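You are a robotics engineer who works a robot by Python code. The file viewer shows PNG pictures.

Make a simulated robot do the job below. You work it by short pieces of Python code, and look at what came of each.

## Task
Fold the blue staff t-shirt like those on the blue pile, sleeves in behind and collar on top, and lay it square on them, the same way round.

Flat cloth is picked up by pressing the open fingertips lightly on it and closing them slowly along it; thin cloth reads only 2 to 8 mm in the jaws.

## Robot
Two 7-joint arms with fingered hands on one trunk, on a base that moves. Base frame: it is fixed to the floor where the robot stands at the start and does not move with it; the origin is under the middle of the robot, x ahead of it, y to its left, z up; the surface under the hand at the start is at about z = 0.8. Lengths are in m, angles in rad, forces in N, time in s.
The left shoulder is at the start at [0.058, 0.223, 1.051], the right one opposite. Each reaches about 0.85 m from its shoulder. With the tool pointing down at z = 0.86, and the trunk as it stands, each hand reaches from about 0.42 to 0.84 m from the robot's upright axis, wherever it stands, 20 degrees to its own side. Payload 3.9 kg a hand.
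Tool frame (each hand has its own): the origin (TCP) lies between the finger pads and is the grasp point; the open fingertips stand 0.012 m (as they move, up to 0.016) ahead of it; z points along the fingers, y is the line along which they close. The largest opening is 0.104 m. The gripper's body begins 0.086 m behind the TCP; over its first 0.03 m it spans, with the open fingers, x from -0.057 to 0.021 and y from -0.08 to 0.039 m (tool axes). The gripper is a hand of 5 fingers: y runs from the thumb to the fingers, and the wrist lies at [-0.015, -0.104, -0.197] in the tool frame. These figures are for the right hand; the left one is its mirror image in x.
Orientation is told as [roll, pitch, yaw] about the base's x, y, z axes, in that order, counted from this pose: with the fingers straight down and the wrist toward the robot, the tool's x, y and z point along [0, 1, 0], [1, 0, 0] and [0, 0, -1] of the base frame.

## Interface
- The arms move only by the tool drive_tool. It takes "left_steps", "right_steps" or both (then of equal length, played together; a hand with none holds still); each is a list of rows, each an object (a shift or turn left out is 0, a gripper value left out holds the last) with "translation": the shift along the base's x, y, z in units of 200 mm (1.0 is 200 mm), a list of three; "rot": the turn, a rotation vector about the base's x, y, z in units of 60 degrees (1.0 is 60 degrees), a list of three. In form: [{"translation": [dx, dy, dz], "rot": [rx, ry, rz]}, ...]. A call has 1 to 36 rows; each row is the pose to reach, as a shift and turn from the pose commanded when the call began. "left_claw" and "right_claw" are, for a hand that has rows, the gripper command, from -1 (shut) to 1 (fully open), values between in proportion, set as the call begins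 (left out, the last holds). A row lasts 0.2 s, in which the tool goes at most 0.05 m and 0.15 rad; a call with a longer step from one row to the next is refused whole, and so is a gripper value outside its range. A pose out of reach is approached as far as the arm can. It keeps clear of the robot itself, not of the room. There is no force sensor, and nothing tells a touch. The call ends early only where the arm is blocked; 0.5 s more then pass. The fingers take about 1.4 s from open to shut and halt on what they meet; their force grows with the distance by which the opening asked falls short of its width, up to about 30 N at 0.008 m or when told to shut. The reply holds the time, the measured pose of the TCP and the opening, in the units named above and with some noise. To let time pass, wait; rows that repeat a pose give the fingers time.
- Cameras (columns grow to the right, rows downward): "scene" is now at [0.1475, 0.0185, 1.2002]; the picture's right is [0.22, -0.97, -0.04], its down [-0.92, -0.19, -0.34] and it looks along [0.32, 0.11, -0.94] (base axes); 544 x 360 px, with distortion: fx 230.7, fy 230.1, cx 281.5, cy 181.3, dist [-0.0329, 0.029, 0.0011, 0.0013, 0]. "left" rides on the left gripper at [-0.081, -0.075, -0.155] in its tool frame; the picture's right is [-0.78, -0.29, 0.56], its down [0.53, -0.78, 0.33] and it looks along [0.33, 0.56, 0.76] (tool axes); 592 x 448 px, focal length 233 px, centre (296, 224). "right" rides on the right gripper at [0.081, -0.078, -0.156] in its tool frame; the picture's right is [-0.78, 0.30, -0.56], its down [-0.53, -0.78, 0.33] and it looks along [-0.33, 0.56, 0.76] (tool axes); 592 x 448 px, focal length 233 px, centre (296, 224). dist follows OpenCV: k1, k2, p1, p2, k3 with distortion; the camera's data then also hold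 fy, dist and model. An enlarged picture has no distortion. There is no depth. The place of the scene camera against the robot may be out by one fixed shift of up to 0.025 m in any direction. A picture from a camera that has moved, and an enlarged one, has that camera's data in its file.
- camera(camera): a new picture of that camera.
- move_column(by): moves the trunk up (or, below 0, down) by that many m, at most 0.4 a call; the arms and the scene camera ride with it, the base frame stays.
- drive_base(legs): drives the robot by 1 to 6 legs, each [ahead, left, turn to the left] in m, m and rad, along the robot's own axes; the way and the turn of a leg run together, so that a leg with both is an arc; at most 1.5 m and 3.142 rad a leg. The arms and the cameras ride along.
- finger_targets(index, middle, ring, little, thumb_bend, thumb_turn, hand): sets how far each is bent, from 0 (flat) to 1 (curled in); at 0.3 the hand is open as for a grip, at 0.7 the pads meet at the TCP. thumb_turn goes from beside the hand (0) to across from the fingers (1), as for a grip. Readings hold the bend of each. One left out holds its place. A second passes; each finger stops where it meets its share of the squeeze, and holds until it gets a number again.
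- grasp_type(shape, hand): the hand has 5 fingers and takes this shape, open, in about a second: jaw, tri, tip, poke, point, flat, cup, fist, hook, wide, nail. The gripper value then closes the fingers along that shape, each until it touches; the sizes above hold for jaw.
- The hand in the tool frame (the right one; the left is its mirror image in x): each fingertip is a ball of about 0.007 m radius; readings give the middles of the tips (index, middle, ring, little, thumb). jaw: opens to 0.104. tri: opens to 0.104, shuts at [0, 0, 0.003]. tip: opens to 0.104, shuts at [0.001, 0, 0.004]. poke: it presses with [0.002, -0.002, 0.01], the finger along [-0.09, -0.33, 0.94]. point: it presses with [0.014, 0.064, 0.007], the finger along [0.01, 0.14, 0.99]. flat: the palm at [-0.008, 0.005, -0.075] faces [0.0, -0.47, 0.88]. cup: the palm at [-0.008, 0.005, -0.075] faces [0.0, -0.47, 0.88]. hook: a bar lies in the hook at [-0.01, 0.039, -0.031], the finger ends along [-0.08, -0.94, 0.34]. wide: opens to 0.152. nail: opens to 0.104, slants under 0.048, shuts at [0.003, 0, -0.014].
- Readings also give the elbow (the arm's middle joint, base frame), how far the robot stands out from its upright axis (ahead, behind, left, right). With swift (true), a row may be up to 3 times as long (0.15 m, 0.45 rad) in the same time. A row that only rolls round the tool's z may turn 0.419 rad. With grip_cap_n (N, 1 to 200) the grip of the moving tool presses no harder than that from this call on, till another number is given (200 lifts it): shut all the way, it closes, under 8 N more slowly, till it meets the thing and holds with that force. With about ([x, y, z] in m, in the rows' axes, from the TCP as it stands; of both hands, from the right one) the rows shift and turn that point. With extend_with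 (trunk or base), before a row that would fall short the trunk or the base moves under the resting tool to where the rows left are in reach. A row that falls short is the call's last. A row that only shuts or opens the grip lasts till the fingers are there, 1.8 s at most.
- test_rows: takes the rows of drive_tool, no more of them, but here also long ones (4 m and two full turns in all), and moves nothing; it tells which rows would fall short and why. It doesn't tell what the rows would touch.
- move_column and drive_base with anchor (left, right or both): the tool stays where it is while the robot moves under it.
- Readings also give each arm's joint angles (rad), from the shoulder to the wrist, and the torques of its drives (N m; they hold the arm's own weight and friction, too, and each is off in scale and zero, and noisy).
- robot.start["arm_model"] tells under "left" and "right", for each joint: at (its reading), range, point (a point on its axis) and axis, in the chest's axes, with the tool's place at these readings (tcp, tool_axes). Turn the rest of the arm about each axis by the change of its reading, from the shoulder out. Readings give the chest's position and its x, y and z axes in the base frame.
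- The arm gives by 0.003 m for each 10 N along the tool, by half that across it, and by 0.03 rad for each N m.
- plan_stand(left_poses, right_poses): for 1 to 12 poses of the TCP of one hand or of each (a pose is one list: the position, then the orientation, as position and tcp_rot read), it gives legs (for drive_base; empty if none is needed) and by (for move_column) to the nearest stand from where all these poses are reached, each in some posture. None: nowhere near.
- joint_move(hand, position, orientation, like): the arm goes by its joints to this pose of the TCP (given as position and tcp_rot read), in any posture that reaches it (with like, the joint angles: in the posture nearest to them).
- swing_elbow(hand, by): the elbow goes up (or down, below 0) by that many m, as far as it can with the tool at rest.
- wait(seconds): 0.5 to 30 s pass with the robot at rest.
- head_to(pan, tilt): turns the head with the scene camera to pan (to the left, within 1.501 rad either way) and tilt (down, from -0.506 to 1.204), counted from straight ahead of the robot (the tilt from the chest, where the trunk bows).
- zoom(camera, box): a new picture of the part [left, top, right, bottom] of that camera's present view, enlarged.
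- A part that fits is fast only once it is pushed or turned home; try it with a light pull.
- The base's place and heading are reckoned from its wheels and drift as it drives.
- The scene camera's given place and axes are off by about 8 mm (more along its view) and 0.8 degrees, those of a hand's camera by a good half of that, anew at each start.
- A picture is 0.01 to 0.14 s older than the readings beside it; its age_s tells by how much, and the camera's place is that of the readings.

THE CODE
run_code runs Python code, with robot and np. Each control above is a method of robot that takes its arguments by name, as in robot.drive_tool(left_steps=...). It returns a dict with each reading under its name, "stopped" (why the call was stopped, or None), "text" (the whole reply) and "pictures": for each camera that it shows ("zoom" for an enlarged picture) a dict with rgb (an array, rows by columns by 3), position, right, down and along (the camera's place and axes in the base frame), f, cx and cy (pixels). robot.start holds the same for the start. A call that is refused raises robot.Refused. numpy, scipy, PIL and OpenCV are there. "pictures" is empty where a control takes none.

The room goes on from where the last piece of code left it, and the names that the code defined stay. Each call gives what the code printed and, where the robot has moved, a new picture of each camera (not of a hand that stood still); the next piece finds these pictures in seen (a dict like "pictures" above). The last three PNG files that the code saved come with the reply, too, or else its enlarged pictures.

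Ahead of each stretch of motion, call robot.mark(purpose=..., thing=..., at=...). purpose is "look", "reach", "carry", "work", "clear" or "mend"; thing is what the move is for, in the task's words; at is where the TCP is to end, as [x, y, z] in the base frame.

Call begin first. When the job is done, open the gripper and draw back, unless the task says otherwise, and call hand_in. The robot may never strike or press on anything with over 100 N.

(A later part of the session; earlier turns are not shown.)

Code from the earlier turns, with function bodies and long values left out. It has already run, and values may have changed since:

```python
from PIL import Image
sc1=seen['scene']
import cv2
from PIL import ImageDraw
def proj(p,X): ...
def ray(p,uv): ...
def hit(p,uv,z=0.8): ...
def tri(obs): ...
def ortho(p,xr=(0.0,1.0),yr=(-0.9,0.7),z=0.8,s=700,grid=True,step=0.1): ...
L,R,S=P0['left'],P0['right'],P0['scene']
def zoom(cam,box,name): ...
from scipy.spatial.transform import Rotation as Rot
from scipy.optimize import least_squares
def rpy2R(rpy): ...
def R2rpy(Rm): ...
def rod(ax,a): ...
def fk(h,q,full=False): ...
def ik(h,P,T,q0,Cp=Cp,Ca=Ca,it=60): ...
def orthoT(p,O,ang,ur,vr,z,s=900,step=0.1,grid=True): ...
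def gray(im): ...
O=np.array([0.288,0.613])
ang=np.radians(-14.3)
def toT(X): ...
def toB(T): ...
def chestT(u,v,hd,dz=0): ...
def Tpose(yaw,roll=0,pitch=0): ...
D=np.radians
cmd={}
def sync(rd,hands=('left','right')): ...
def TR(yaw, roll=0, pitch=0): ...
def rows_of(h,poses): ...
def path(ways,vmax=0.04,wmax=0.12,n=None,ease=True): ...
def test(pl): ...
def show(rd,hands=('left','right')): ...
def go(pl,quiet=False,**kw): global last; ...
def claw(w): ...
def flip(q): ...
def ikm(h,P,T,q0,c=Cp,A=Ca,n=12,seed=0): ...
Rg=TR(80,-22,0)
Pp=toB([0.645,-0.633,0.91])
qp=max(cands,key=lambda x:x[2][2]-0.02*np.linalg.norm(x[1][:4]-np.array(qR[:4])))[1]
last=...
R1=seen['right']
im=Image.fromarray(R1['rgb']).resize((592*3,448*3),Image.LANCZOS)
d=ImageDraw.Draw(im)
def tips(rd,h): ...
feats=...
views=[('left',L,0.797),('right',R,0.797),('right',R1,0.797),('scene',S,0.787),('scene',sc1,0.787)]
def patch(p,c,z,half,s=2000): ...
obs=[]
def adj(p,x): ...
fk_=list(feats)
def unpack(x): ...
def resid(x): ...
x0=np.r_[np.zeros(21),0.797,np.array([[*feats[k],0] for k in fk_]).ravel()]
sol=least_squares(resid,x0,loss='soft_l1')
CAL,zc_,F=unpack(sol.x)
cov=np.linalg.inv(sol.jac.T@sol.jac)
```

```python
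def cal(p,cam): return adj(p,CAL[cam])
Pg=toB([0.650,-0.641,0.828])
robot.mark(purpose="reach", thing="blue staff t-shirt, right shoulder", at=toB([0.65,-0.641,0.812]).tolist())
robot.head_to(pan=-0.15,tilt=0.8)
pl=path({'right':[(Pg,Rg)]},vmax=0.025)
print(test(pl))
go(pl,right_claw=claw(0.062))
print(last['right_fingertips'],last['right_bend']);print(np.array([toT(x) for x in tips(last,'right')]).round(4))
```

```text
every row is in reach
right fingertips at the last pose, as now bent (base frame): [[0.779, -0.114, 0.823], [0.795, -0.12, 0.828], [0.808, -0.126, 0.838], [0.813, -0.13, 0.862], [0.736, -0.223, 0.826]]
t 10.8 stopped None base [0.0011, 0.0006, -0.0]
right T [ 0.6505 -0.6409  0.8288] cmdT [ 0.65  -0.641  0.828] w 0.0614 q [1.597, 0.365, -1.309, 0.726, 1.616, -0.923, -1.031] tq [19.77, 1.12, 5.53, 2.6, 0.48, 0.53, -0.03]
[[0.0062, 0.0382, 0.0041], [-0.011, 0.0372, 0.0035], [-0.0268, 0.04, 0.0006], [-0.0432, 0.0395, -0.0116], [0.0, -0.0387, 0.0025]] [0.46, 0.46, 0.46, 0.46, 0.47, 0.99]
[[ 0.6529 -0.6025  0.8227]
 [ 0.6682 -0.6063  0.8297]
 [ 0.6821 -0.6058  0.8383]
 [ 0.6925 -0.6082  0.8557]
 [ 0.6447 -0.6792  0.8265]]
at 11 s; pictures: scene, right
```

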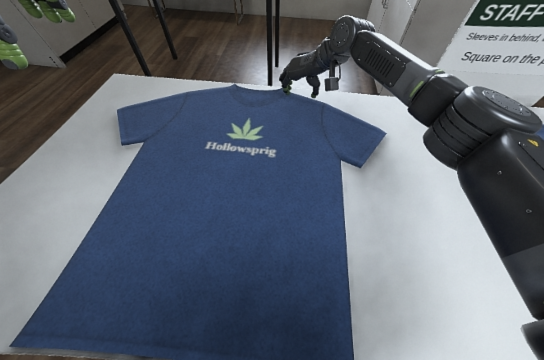

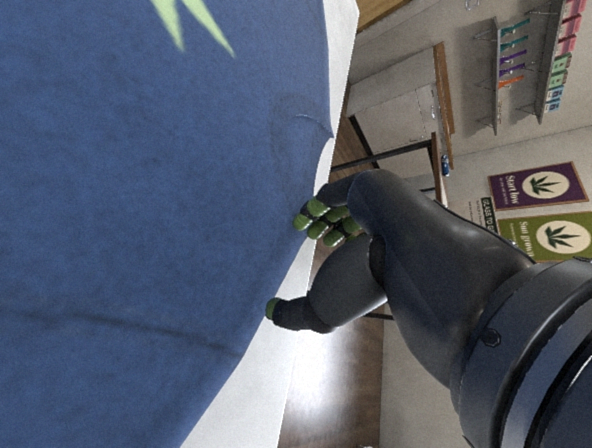

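```python
def level(h,yaw,roll,tp):
    tp=np.array(tp)
    best=min(np.arange(-10,10,0.1),key=lambda pt:abs(min((TR(yaw,roll,pt)@tp[0])[2],(TR(yaw,roll,pt)@tp[1])[2])-(TR(yaw,roll,pt)@tp[4])[2]))
    Rm=TR(yaw,roll,best);return Rm,-(Rm@tp[4])[2],best
def force(rd,h,ref):
    q=rd[h+'_joint angles'];p,t,ps,axs=fk(h,q,True);A=np.array(rd['chest axes']).T
    Jz=(A@np.cross(axs,p-ps).T)[2];dt=np.array(rd[h+'_joint torques'])-np.array(ref[h+'_joint torques'])
    return np.round(Jz,2),np.round(dt,2)
Rg,dn,pt=level('right',80,-16,last['right_fingertips']);print(dn,pt)
pl=path({'right':[(toB([0.650,-0.641,0.801+0.007+dn+0.007]),Rg)]},vmax=0.008)
print(test(pl));ref=go(pl)
for dz in (0.004,0.001):
    rd=go({'right':[(toB([0.650,-0.641,0.801+0.007+dn+dz]),Rg)]})
    print(force(rd,'right',ref),rd['right_bend'],(tips(rd,'right')[:,2]-0.007).round(4))
ze=zoom('right',[220,180,400,340],'ze.png')
```

```text
0.004021634064598848 -2.400000000000027
every row is in reach
right fingertips at the last pose, as now bent (base frame): [[0.771, -0.132, 0.815], [0.786, -0.139, 0.82], [0.799, -0.144, 0.828], [0.81, -0.149, 0.844], [0.745, -0.204, 0.815]]
t 11.6 stopped None base [0.0011, 0.0006, -0.0]
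right T [ 0.6505 -0.6406  0.8189] cmdT [ 0.65  -0.641  0.819] w 0.0614 q [1.588, 0.291, -1.234, 0.525, 1.717, -1.0, -1.168] tq [19.71, 1.16, 4.43, 3.36, 0.6, 0.44, 0.01]
t 12.4 stopped None base [0.0011, 0.0006, -0.0]
right T [ 0.6509 -0.6406  0.8166] cmdT [ 0.65  -0.641  0.816] w 0.0614 q [1.585, 0.288, -1.234, 0.518, 1.717, -0.998, -1.171] tq [19.66, 1.41, 4.38, 3.17, 0.64, 0.47, -0.01]
(array([ 0.7 , -0.01,  0.25,  0.13,  0.07,  0.09, -0.  ]), array([-0.05,  0.25, -0.05, -0.19,  0.04,  0.03, -0.02])) [0.46, 0.46, 0.46, 0.46, 0.47, 0.99] [0.8056 0.8109 0.8183 0.8345 0.8055]
t 13.1 stopped None base [0.0011, 0.0006, -0.0]
right T [ 0.6504 -0.641   0.8147] cmdT [ 0.65  -0.641  0.813] w 0.0614 q [1.581, 0.29, -1.232, 0.522, 1.714, -0.995, -1.171] tq [18.37, 0.74, 3.66, 2.31, 0.44, 0.17, -0.03]
(array([ 0.7 , -0.01,  0.25,  0.13,  0.07,  0.09, -0.  ]), array([-1.34, -0.42, -0.77, -1.05, -0.16, -0.27, -0.04])) [0.46, 0.46, 0.46, 0.46, 0.47, 1.0] [0.8036 0.809  0.8163 0.8325 0.8037]
at 13 s; pictures: scene, right, ze.png
```

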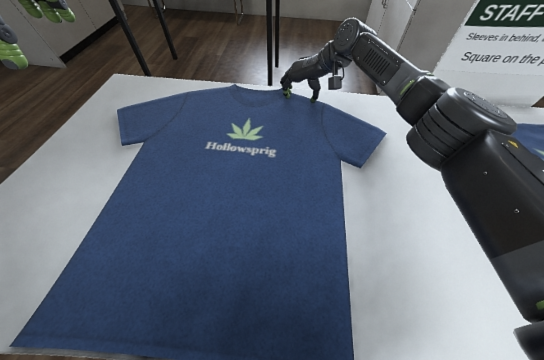

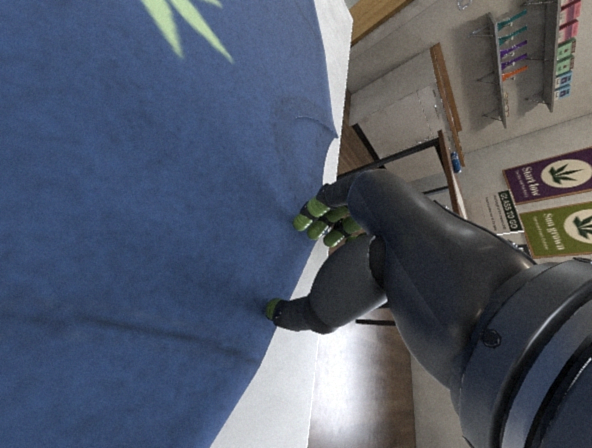

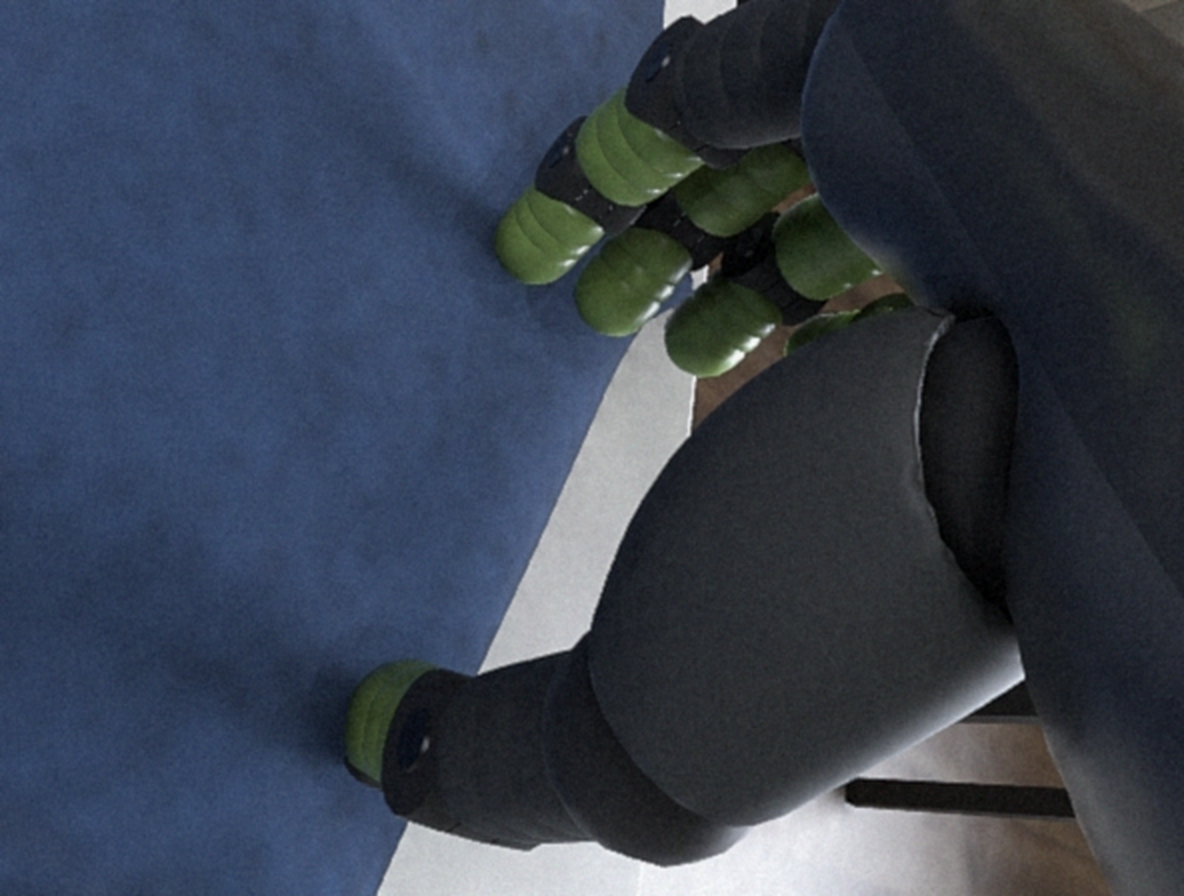

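```python
robot.mark(purpose="work", thing="blue staff t-shirt, pinch the right shoulder", at=toB([0.65,-0.641,0.811]).tolist())
Pc=toB([0.650,-0.641,0.811])
rd=go({'right':[(Pc,Rg)]});print(force(rd,'right',ref),rd['right_bend'],(tips(rd,'right')[:,2]-0.007).round(4))
rd=go({'right':[(Pc,Rg)]*6},right_claw=-1,grip_cap_n=7)
print(force(rd,'right',ref),rd['right_bend'],rd['right_fingertips'],(tips(rd,'right')[:,2]-0.007).round(4))
ze=zoom('right',[220,180,400,340],'ze.png')
zf=zoom('scene',[255,60,345,120],'zf.png')
```

```text
t 13.8 stopped None base [0.0011, 0.0006, -0.0]
right T [ 0.65   -0.6407  0.8142] cmdT [ 0.65  -0.641  0.811] w 0.0618 q [1.58, 0.286, -1.234, 0.52, 1.712, -0.993, -1.171] tq [16.81, 1.08, 2.96, 1.83, 0.24, 0.02, 0.02]
(array([ 0.7 , -0.01,  0.25,  0.13,  0.07,  0.09, -0.  ]), array([-2.9 , -0.08, -1.47, -1.53, -0.36, -0.42,  0.01])) [0.46, 0.46, 0.46, 0.46, 0.46, 1.0] [0.8031 0.8084 0.8157 0.832  0.8032]
t 15.5 stopped None base [0.0011, 0.0006, -0.0]
right T [ 0.6505 -0.6404  0.8146] cmdT [ 0.65  -0.641  0.811] w 0.0243 q [1.581, 0.284, -1.23, 0.513, 1.716, -0.995, -1.176] tq [16.37, 1.9, 3.51, 2.52, 0.26, 0.14, -0.09]
(array([ 0.7 , -0.01,  0.25,  0.13,  0.07,  0.09, -0.  ]), array([-3.34,  0.74, -0.92, -0.84, -0.34, -0.3 , -0.1 ])) [0.61, 0.64, 0.65, 0.59, 0.57, 1.0] [[0.0062, 0.0176, 0.0048], [-0.0117, 0.0143, 0.0033], [-0.0276, 0.0147, -0.0001], [-0.043, 0.0232, -0.0116], [-0.0008, -0.0257, 0.0036]] [0.802  0.8083 0.816  0.8317 0.8032]
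at 17 s; pictures: scene, right, ze.png, zf.png
```

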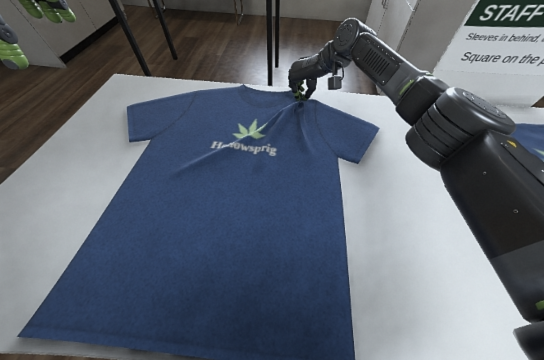

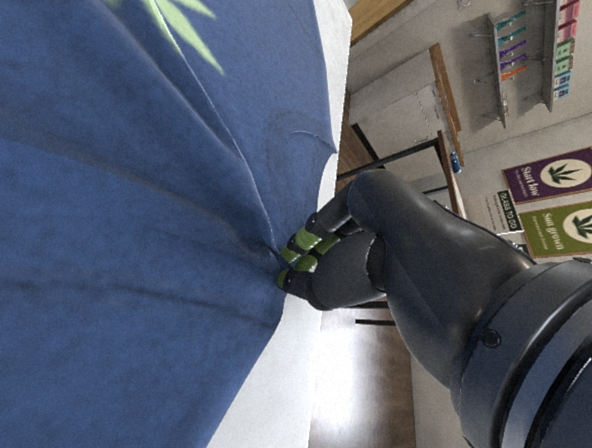

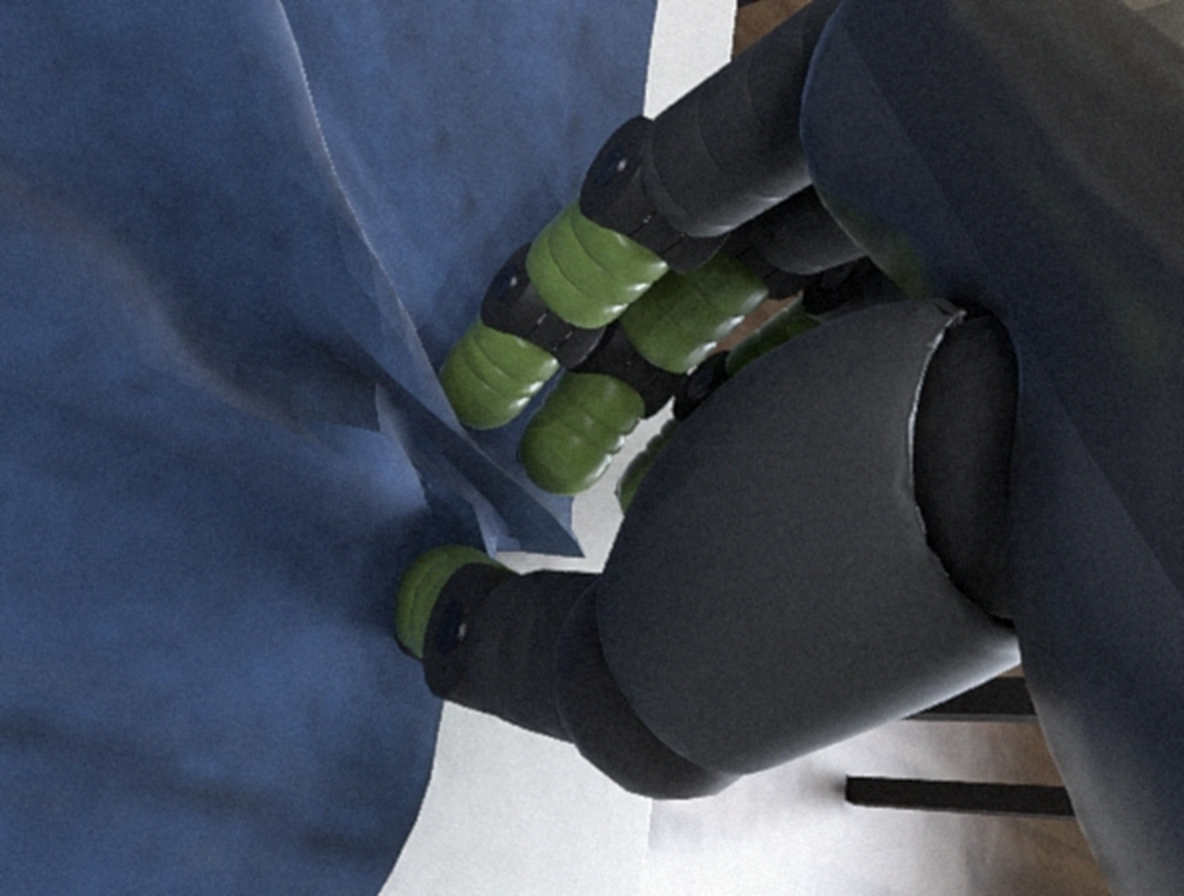

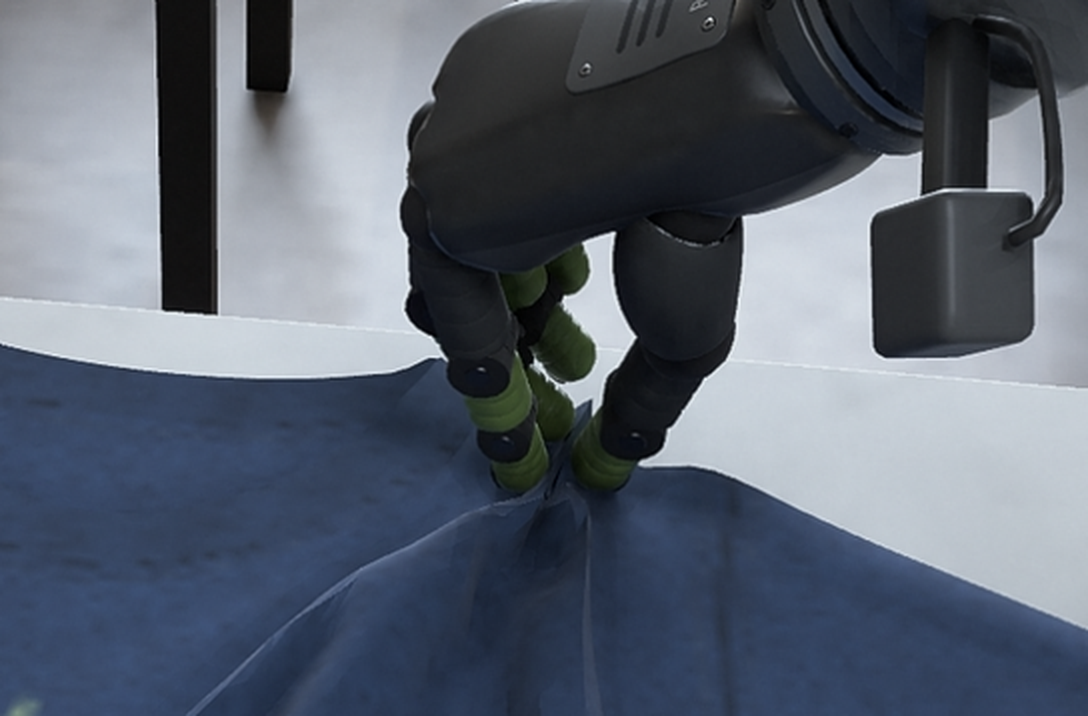

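```python
rd=go({'right':[(Pc,Rg)]},right_claw=-1,grip_cap_n=200)
print(rd['right_bend'],rd['right_fingertips'])
robot.mark(purpose="work", thing="blue staff t-shirt, lift the right shoulder", at=toB([0.61,-0.645,0.89]).tolist())
pl=path({'right':[(toB([0.647,-0.641,0.835]),Rg),(toB([0.61,-0.645,0.89]),TR(80,-8))]},vmax=0.02)
rd=go(pl)
print(rd['right_bend'],rd['right_fingertips'])
ze=zoom('right',[220,180,400,340],'ze.png')
zf=zoom('scene',[235,30,385,130],'zf.png')
```

```text
t 17.2 stopped None base [0.0011, 0.0006, -0.0]
right T [ 0.6508 -0.6409  0.815 ] cmdT [ 0.65  -0.641  0.811] w 0.0 q [1.581, 0.284, -1.229, 0.513, 1.716, -0.993, -1.176] tq [16.21, 1.22, 3.2, 2.46, 0.32, -0.01, -0.04]
[0.7, 0.71, 0.72, 0.72, 0.67, 1.0] [[0.006, 0.0029, 0.0034], [-0.0129, 0.0021, 0.0047], [-0.0278, -0.0002, 0.0008], [-0.0433, 0.0016, -0.0129], [-0.0017, -0.0133, 0.0032]]
t 18.9 stopped None base [0.0011, 0.0006, -0.0]
right T [ 0.6101 -0.6457  0.8906] cmdT [ 0.61  -0.645  0.89 ] w 0.0 q [1.717, 0.37, -1.3, 0.693, 1.763, -1.203, -0.934] tq [19.89, 0.32, 5.59, 2.0, 0.66, 0.33, -0.07]
[0.7, 0.71, 0.72, 0.72, 0.67, 1.0] [[0.006, 0.0029, 0.0034], [-0.0129, 0.0021, 0.0047], [-0.0278, -0.0002, 0.0008], [-0.0433, 0.0016, -0.0129], [-0.0017, -0.0133, 0.0032]]
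at 19 s; pictures: scene, right, ze.png, zf.png
```

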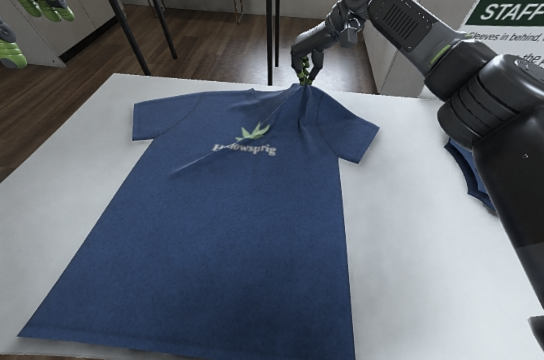

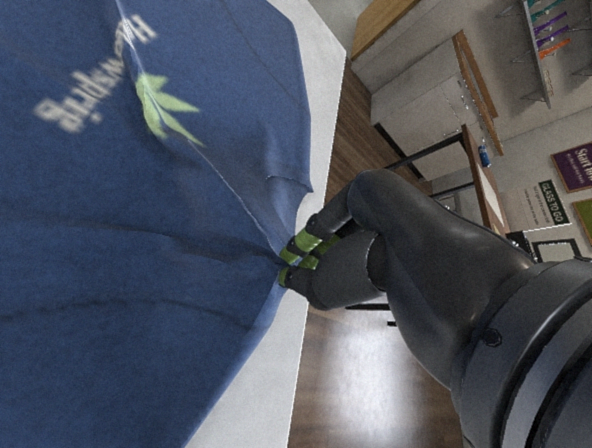

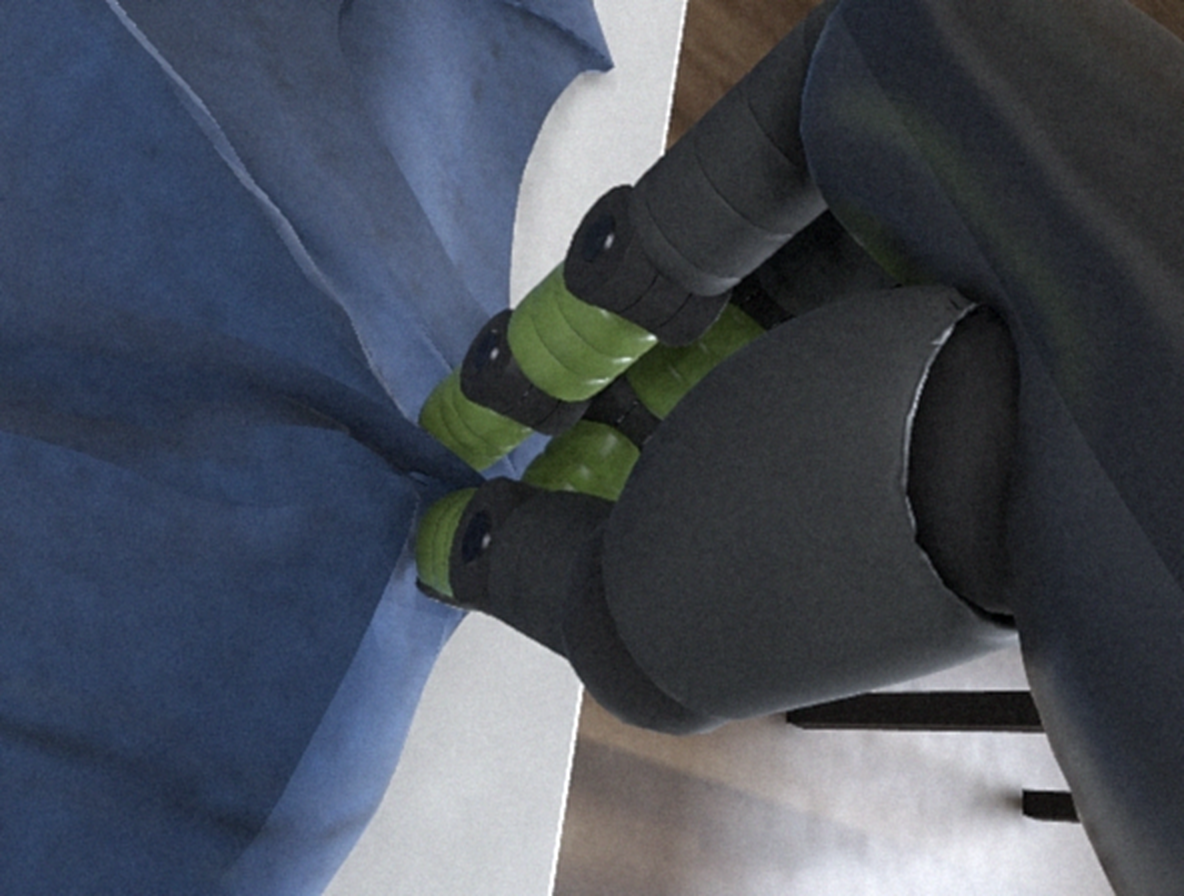

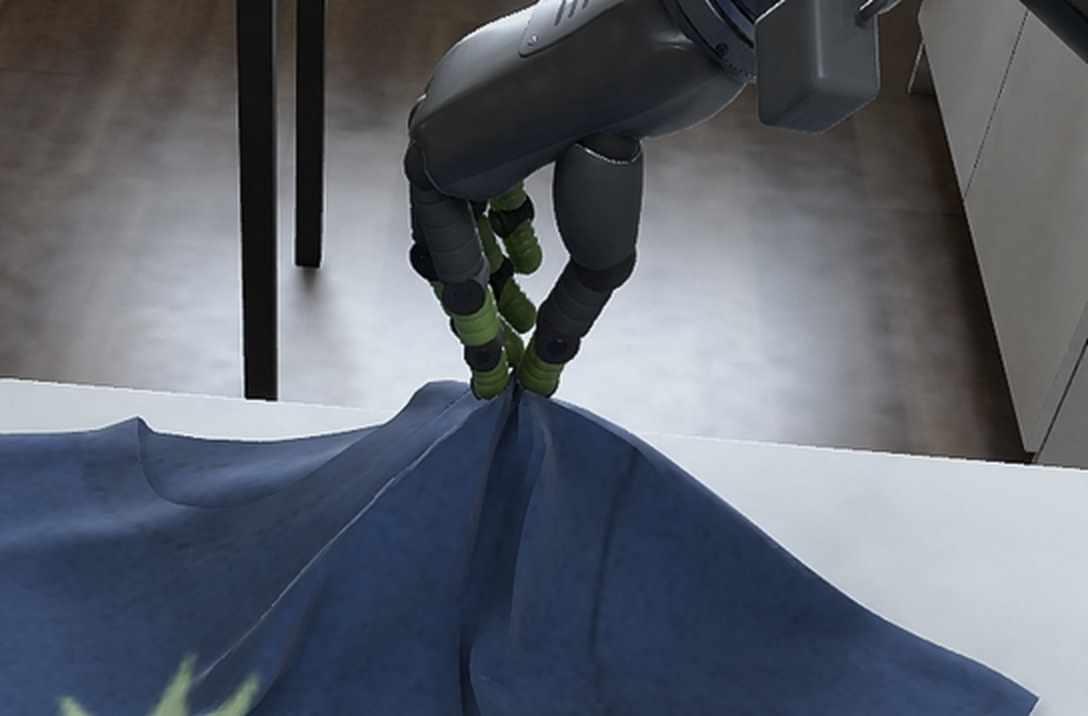

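```python
def baseT(rd):
    x,y,h=rd['robot x, y, heading'];p=toT([x,y,0]);return p[0],p[1],np.degrees(h-ang)
def leg_to(u,v,hd):
    x,y,h=last['robot x, y, heading'];Pn=toB([u,v,0]);d=Pn[:2]-[x,y];dh=D(hd)+ang-h
    # arc: body-frame velocity constant
    c,s=np.cos(h),np.sin(h);loc=np.array([c*d[0]+s*d[1],-s*d[0]+c*d[1]])
    if abs(dh)>1e-4:
        Vm=np.array([[np.sin(dh),-(1-np.cos(dh))],[1-np.cos(dh),np.sin(dh)]])/dh;loc=np.linalg.solve(Vm,loc)
    return [float(loc[0]),float(loc[1]),float(dh)]
robot.mark(purpose="carry", thing="blue staff t-shirt, right shoulder", at=toB([0.335,-0.79,1.07]).tolist())
pl=path({'right':[(toB([0.58,-0.64,0.95]),TR(65,0))]},vmax=0.03)
print(test(pl));go(pl)
last=robot.drive_base(legs=[[-0.28,-0.09,0.0]]);sync(last);show(last);print(baseT(last))
```

```text
every row is in reach
right fingertips at the last pose, as now bent (base frame): [[0.689, -0.144, 0.946], [0.703, -0.157, 0.945], [0.713, -0.168, 0.949], [0.727, -0.176, 0.963], [0.685, -0.161, 0.947]]
t 20.5 stopped None base [0.0011, 0.0006, -0.0]
right T [ 0.58   -0.6401  0.9506] cmdT [ 0.58 -0.64  0.95] w 0.0 q [1.801, 0.447, -1.309, 0.895, 1.712, -1.244, -0.461] tq [19.26, 0.04, 6.57, 1.66, 0.53, 0.43, -0.08]
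t 23.3 stopped None base [-0.269, -0.0873, 0.008]
left T [ 0.063  -0.4794  1.1019] cmdT [ 0.063  -0.4794  1.1019] w 0.1037 q [1.815, 0.719, -0.791, 1.817, 1.22, -2.012, 0.85] tq [13.11, -1.6, 4.54, -1.97, -0.49, 0.54, -0.01]
right T [ 0.34   -0.788   0.9503] cmdT [ 0.34   -0.788   0.9503] w 0.0 q [1.799, 0.447, -1.309, 0.892, 1.712, -1.244, -0.463] tq [18.76, 0.13, 6.37, 1.59, 0.49, 0.43, -0.05]
(np.float64(-0.3667683537838894), np.float64(-0.8161801667907985), np.float64(14.75836623610466))
at 23 s; pictures: scene, right, left
```

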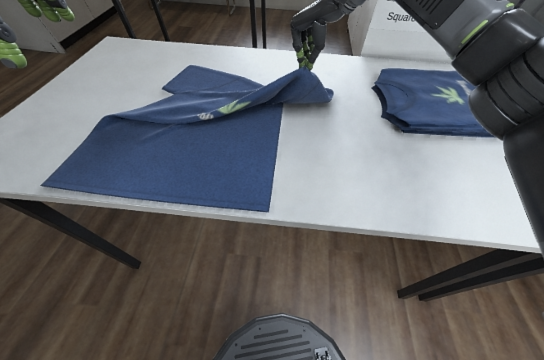

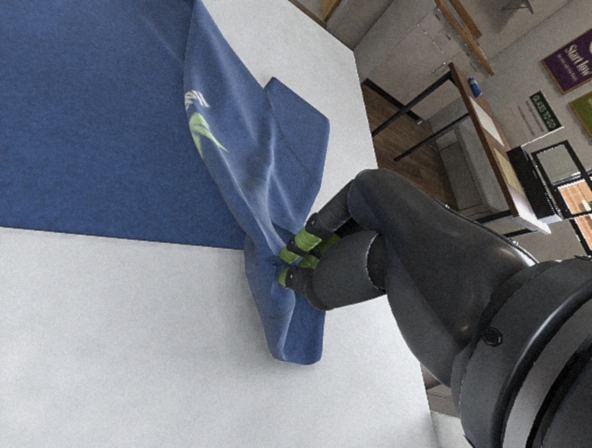

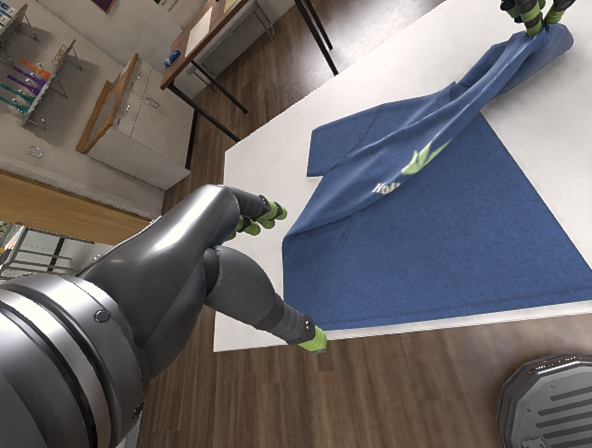

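```python
S3=cal(seen['scene'],'scene');L3=cal(seen['left'],'left');R3=cal(seen['right'],'right')
orthoT(S3,O,ang,(-0.1,0.8),(-1.5,0.1),0.80,750,0.1).save('o1.png')
orthoT(L3,O,ang,(-0.1,0.8),(-1.0,0.1),0.80,900,0.1).save('o2.png')
for n,uv in(('legL',(137,267)),('legR',(401,297)),('legR2',(421,299))): print(n,toT(hit(S3,uv,0.0)).round(3))
for z in (0.1,0.2,0.3): print('base front',toT(hit(S3,(280,314),z)).round(3))
zg=zoom('scene',[225,175,315,235],'zg.png')
print(toT(hit(S3,(269.5,211),0.803)),toT(hit(S3,(40.5,185),0.803)))
```

```text
legL [ 0.04  -0.051  0.   ]
legR [ 0.043 -1.38   0.   ]
legR2 [ 0.044 -1.477  0.   ]
base front [-0.099 -0.797  0.1  ]
base front [-0.108 -0.795  0.2  ]
base front [-0.117 -0.794  0.3  ]
[ 0.02137029 -0.74530104  0.803     ] [ 0.02658032 -0.24953784  0.803     ]
at 23 s; pictures: o1.png, o2.png, zg.png
```

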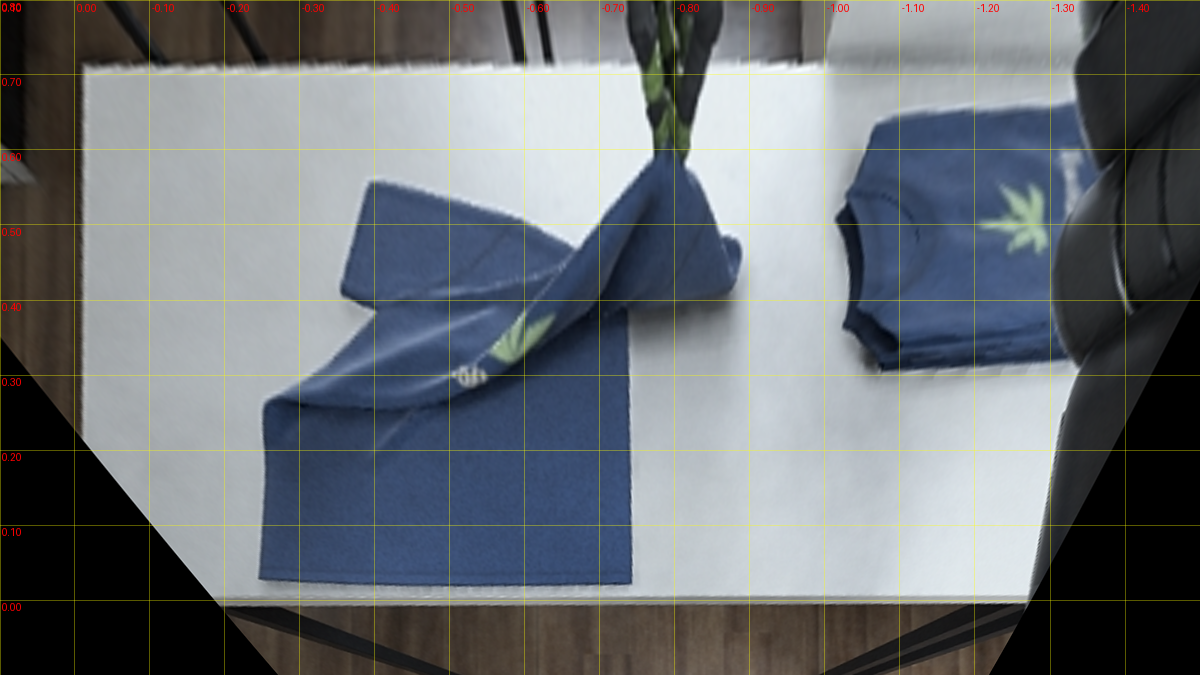

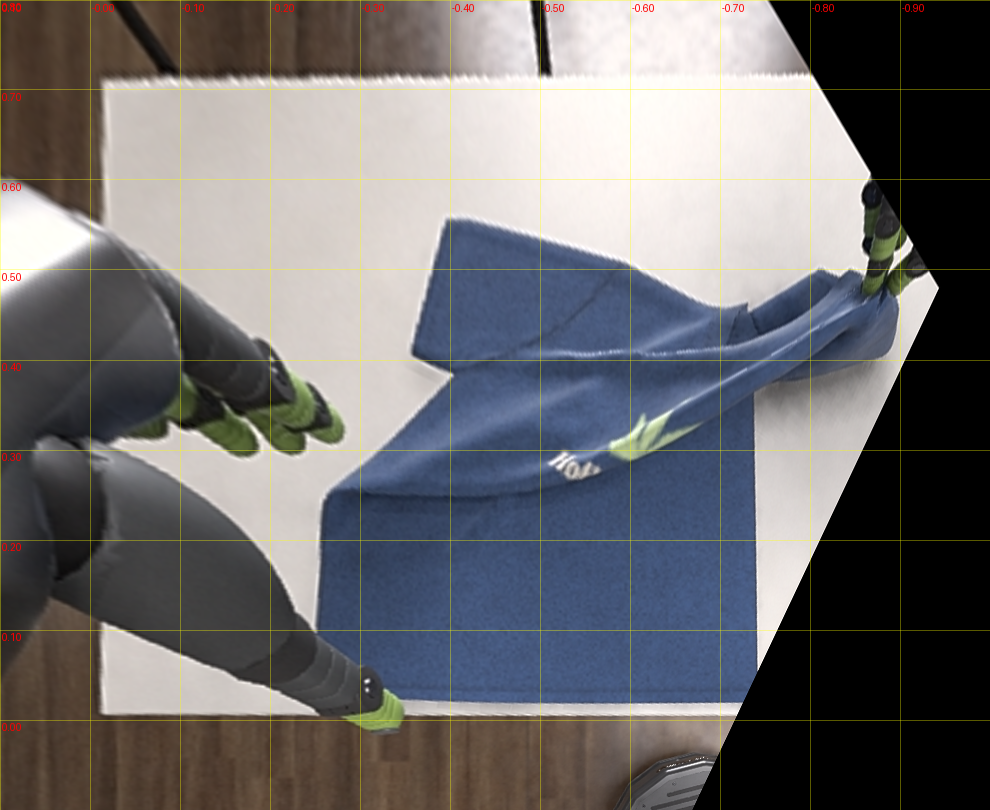

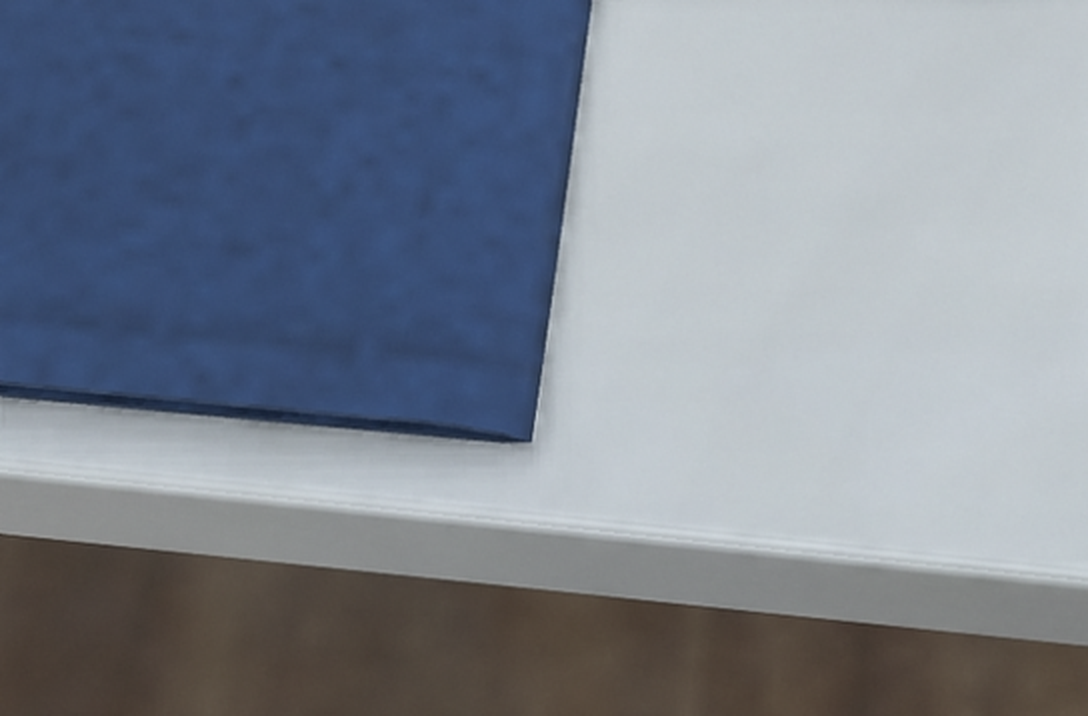

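```python
robot.mark(purpose="reach", thing="blue staff t-shirt, right hem corner", at=toB([0.042,-0.722,0.811]).tolist())
last=robot.move_column(by=0.12);sync(last);show(last);print(last['chest position'],last['chest axes'],last['trunk travel left (down, up)'])
tpL=[[-0.0062, 0.035, 0.0041], [0.011, 0.034, 0.0035], [0.0268, 0.037, 0.0006], [0.0432, 0.036, -0.0116], [0.0, -0.035, 0.0025]]
RgL=TR(60,0,-3.3)
pl=path({'left':[(toB([0.045,-0.66,0.95]),TR(45,0,-2)),(toB([0.042,-0.722,0.835]),RgL)]},vmax=0.04)
print(test(pl))
print(test({'left':pl['left']+[(toB([0.042,-0.722,0.81]),RgL)]}))
```

```text
t 25.5 stopped None base [-0.269, -0.0873, 0.008]
left T [ 0.0638 -0.4786  1.2208] cmdT [ 0.0638 -0.4786  1.2208] w 0.1037 q [1.587, 0.627, -0.71, 1.703, 1.059, -2.014, 0.728] tq [14.82, -1.37, 4.52, -0.44, -0.28, 0.46, 0.02]
right T [ 0.3411 -0.7879  1.0682] cmdT [ 0.3411 -0.7879  1.0682] w 0.0 q [1.557, 0.164, -0.618, 0.475, 1.105, -1.419, -0.726] tq [20.83, 0.32, 2.88, 6.02, 0.72, 0.37, -0.06]
[-0.287, -0.087, 1.1834] [[0.9993, 0.005, -0.0361], [-0.005, 1.0, -0.0005], [0.0361, 0.0006, 0.9993]] [-0.295, 0.096]
every row is in reach
left fingertips at the last pose, as now bent (base frame): [[0.193, -0.061, 0.838], [0.181, -0.048, 0.837], [0.17, -0.035, 0.841], [0.156, -0.028, 0.86], [0.107, -0.14, 0.832]]
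every row is in reach
left fingertips at the last pose, as now bent (base frame): [[0.193, -0.061, 0.813], [0.181, -0.048, 0.812], [0.17, -0.035, 0.816], [0.156, -0.028, 0.835], [0.107, -0.14, 0.807]]
at 27 s; pictures: scene, right, left
```

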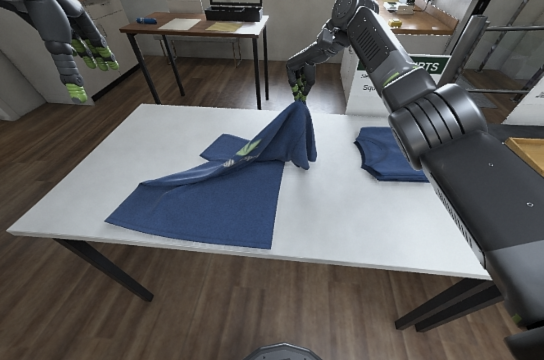

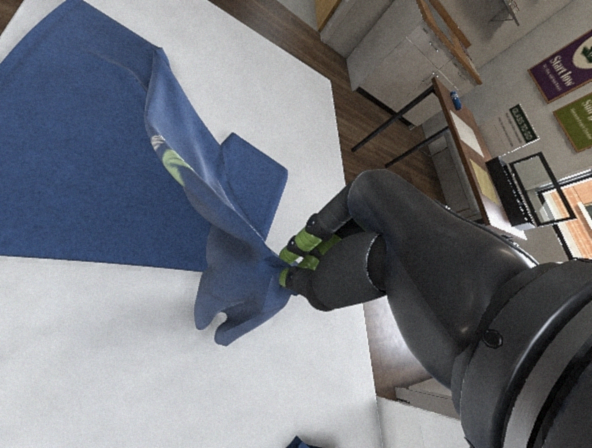

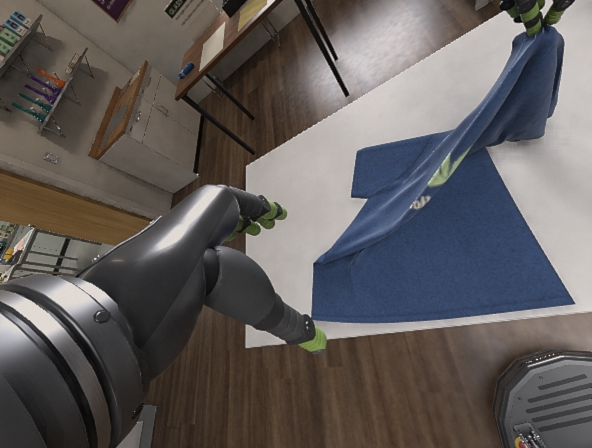

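```python
S4=cal(seen['scene'],'scene');L4=cal(seen['left'],'left')
c1=toT(hit(S4,(271,248.5),0.803));c2=toT(hit(L4,(574.5,303),0.803));print(c1,c2)
cn=(c1+c2)/2
Ph=np.array([cn[0]+0.021,cn[1]+0.021,0.835])
pl=path({'left':[(toB([0.05,-0.66,0.95]),TR(45,0,-2)),(toB(Ph),RgL)]},vmax=0.04)
go(pl,left_claw=claw(0.056))
print(last['left_fingertips']);print(np.array([toT(x) for x in tips(last,'left')]).round(4))
zg=zoom('left',[200,170,400,320],'zg.png')
```

```text
[ 0.01885591 -0.74514778  0.803     ] [ 0.01908248 -0.74205062  0.803     ]
t 31.3 stopped None base [-0.269, -0.0873, 0.008]
left T [ 0.0376 -0.724   0.8368] cmdT [ 0.04   -0.7226  0.835 ] w 0.0554 q [1.473, -0.012, -1.913, 1.656, 0.993, -1.833, 2.522] tq [15.02, -0.95, 5.39, -0.17, -0.48, -0.78, -0.04]
[[-0.0059, 0.0344, 0.0032], [0.0118, 0.0359, 0.0046], [0.0274, 0.0353, 0.0004], [0.0427, 0.0385, -0.0131], [-0.0004, -0.036, 0.0023]]
[[ 0.06   -0.6971  0.8357]
 [ 0.0455 -0.6869  0.8345]
 [ 0.0316 -0.6798  0.8388]
 [ 0.0196 -0.6701  0.8525]
 [ 0.02   -0.7552  0.8322]]
at 31 s; pictures: scene, left, zg.png
```

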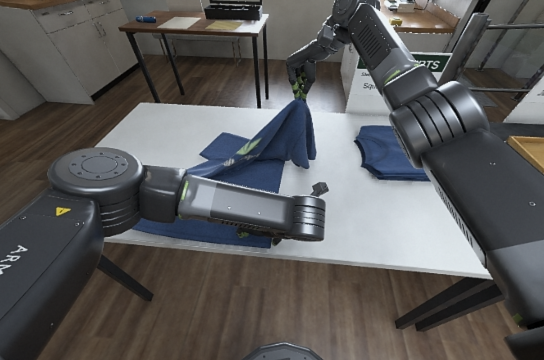

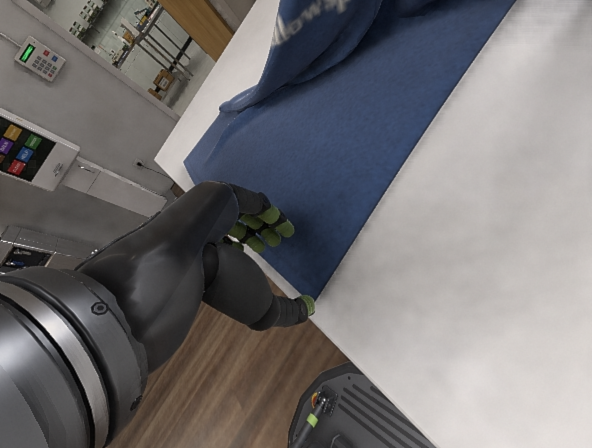

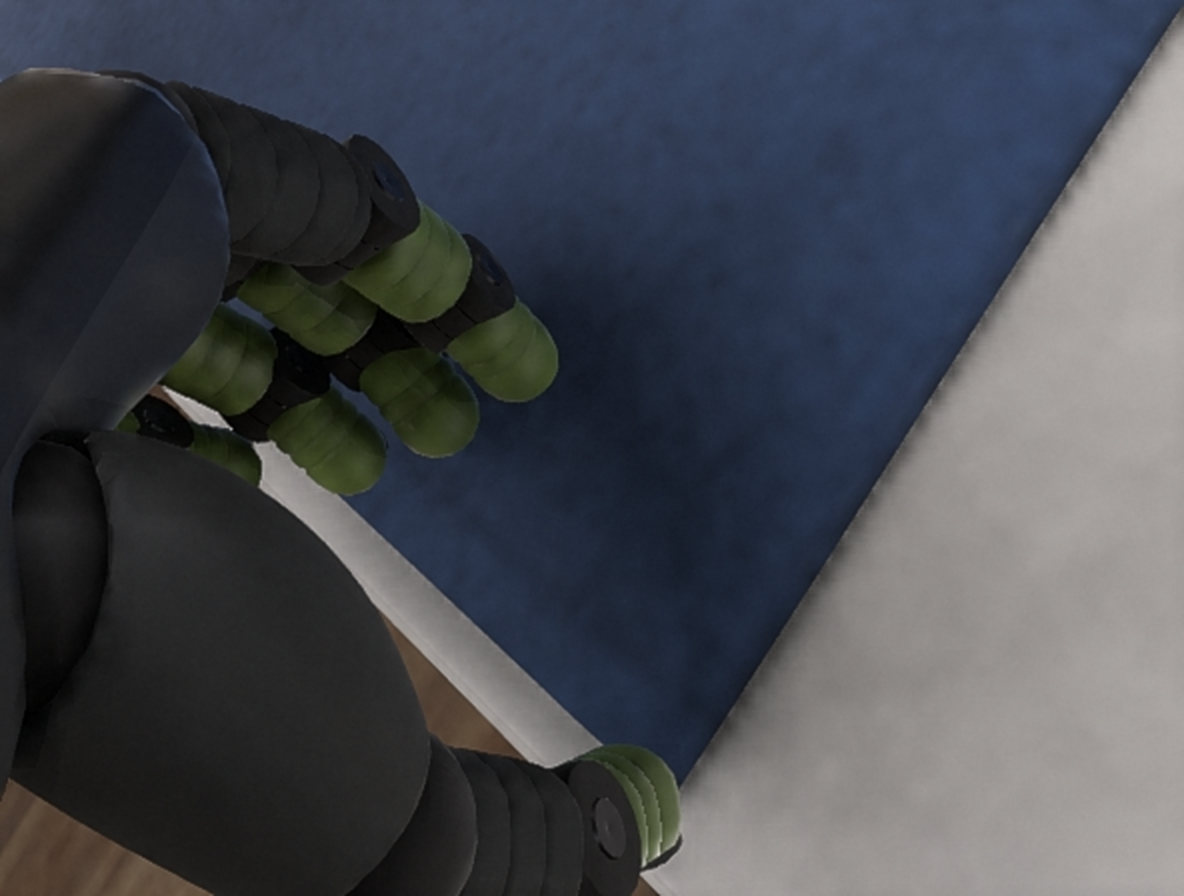

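```python
zgc=cal(zg,'left')
print([toT(hit(zgc,(u/2,v/2),0.802)).round(4) for u,v in((690,775),(900,445),(590,735),(360,515))])
robot.mark(purpose="work", thing="blue staff t-shirt, pinch the right hem corner", at=toB([0.048,-0.721,0.809]).tolist())
ref=last
Pc=toB([0.048,-0.7215,0.8095])
rd=go(path({'left':[(Pc,RgL)]},vmax=0.01))
print(force(rd,'left',ref),rd['left_bend'],(tips(rd,'left')[:,2]-0.007).round(4))
zg=zoom('left',[200,170,400,320],'zg.png')
```

```text
[array([ 0.0215, -0.7432,  0.802 ]), array([ 0.0799, -0.7433,  0.802 ]), array([ 0.0156, -0.7245,  0.802 ]), array([ 0.0161, -0.6528,  0.802 ])]
t 32.6 stopped None base [-0.269, -0.0873, 0.008]
left T [ 0.0457 -0.723   0.8137] cmdT [ 0.048  -0.7215  0.8095] w 0.0554 q [1.431, -0.021, -1.939, 1.59, 0.951, -1.785, 2.501] tq [12.89, -1.25, 4.55, -1.09, -0.13, -0.26, -0.08]
(array([ 0.4 , -0.04,  0.22,  0.  , -0.08, -0.09,  0.01]), array([-2.13, -0.3 , -0.84, -0.92,  0.35,  0.52, -0.04])) [0.48, 0.49, 0.48, 0.49, 0.5, 1.0] [0.8055 0.8043 0.8085 0.8222 0.8023]
at 33 s; pictures: scene, left, zg.png
```

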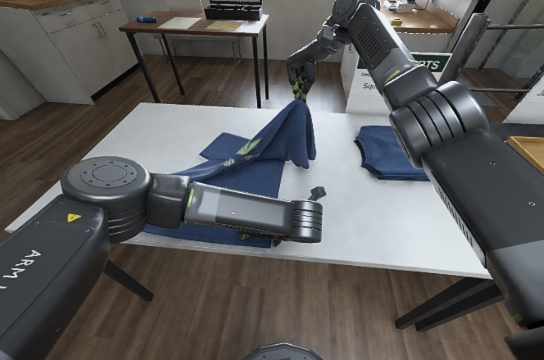

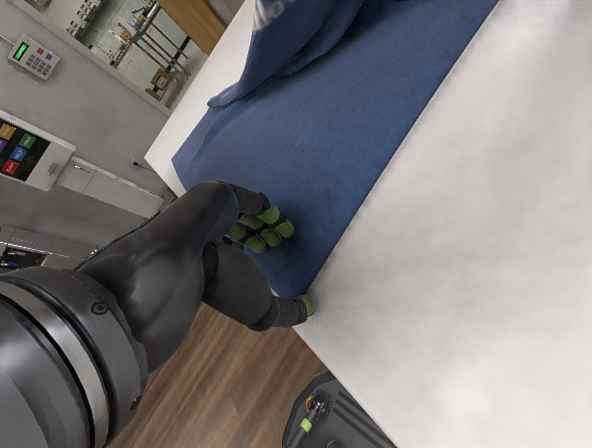

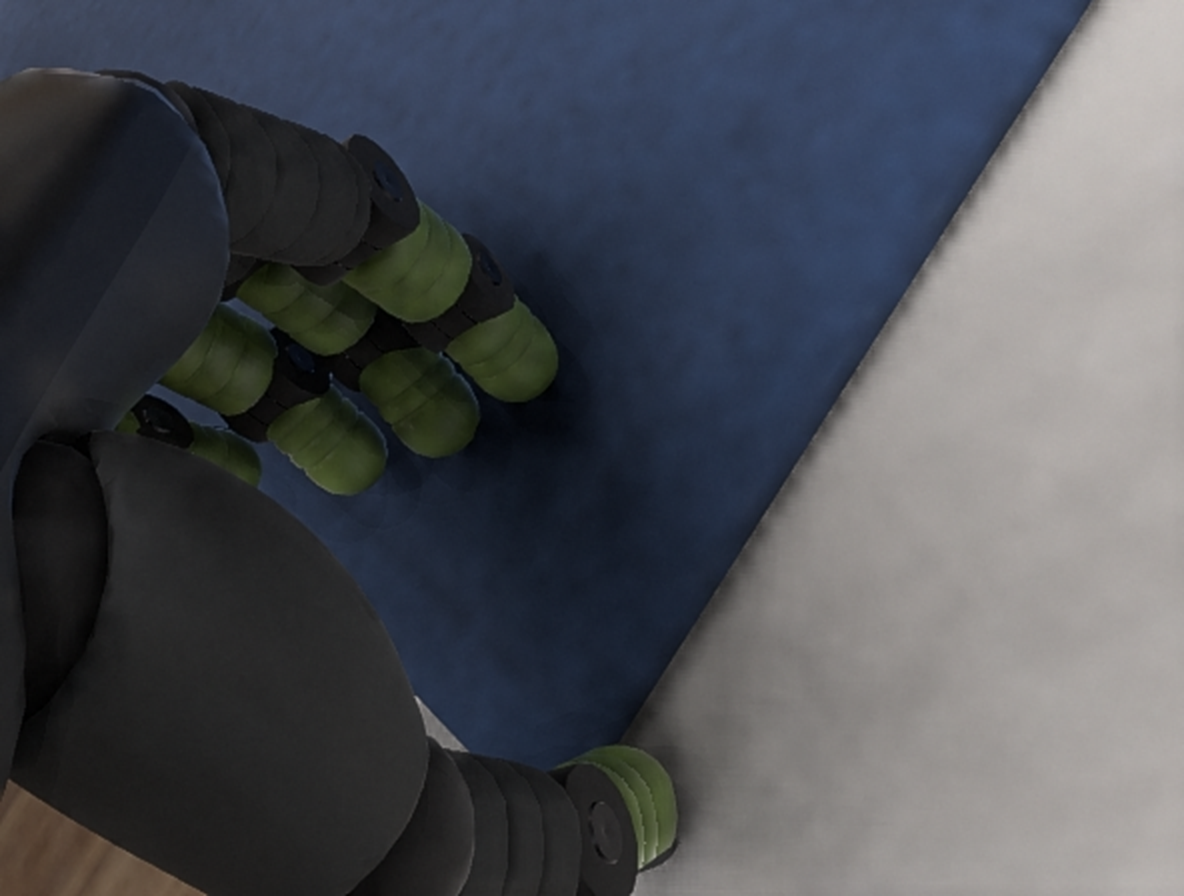

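```python
RgL=TR(60,0,-1.3);Pc=toB([0.048,-0.7215,0.8085])
rd=go({'left':[(Pc,RgL)]});print(force(rd,'left',ref),(tips(rd,'left')[:,2]-0.007).round(4))
rd=go({'left':[(Pc,RgL)]*9},left_claw=-1,grip_cap_n=7)
print(force(rd,'left',ref),rd['left_bend'],rd['left_fingertips'],(tips(rd,'left')[:,2]-0.007).round(4))
zg=zoom('left',[200,170,400,320],'zg.png')
```

```text
t 33.4 stopped None base [-0.269, -0.0873, 0.008]
left T [ 0.0459 -0.7225  0.8129] cmdT [ 0.048  -0.7215  0.8085] w 0.0566 q [1.429, 0.0, -1.927, 1.602, 0.955, -1.761, 2.491] tq [12.54, -2.11, 4.15, -0.7, -0.37, -0.18, 0.06]
(array([ 0.4 , -0.04,  0.23,  0.01, -0.08, -0.08,  0.01]), array([-2.48, -1.16, -1.24, -0.53,  0.11,  0.6 ,  0.1 ])) [0.8037 0.8023 0.8064 0.82   0.8026]
t 36.1 stopped None base [-0.269, -0.0873, 0.008]
left T [ 0.047  -0.7226  0.8135] cmdT [ 0.048  -0.7215  0.8085] w 0.0 q [1.431, -0.005, -1.927, 1.593, 0.958, -1.766, 2.487] tq [12.04, -2.2, 4.15, -0.36, 0.27, 0.0, -0.03]
(array([ 0.4 , -0.04,  0.23,  0.01, -0.08, -0.08,  0.01]), array([-2.98, -1.25, -1.24, -0.19,  0.75,  0.78,  0.01])) [0.7, 0.71, 0.72, 0.72, 0.7, 1.0] [[-0.0069, 0.0038, 0.0036], [0.0108, 0.0036, 0.0042], [0.0279, -0.0001, -0.0002], [0.0429, 0.001, -0.0113], [0.0, -0.0126, 0.0039]] [0.803  0.8024 0.8068 0.818  0.8022]
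at 36 s; pictures: scene, left, zg.png
```

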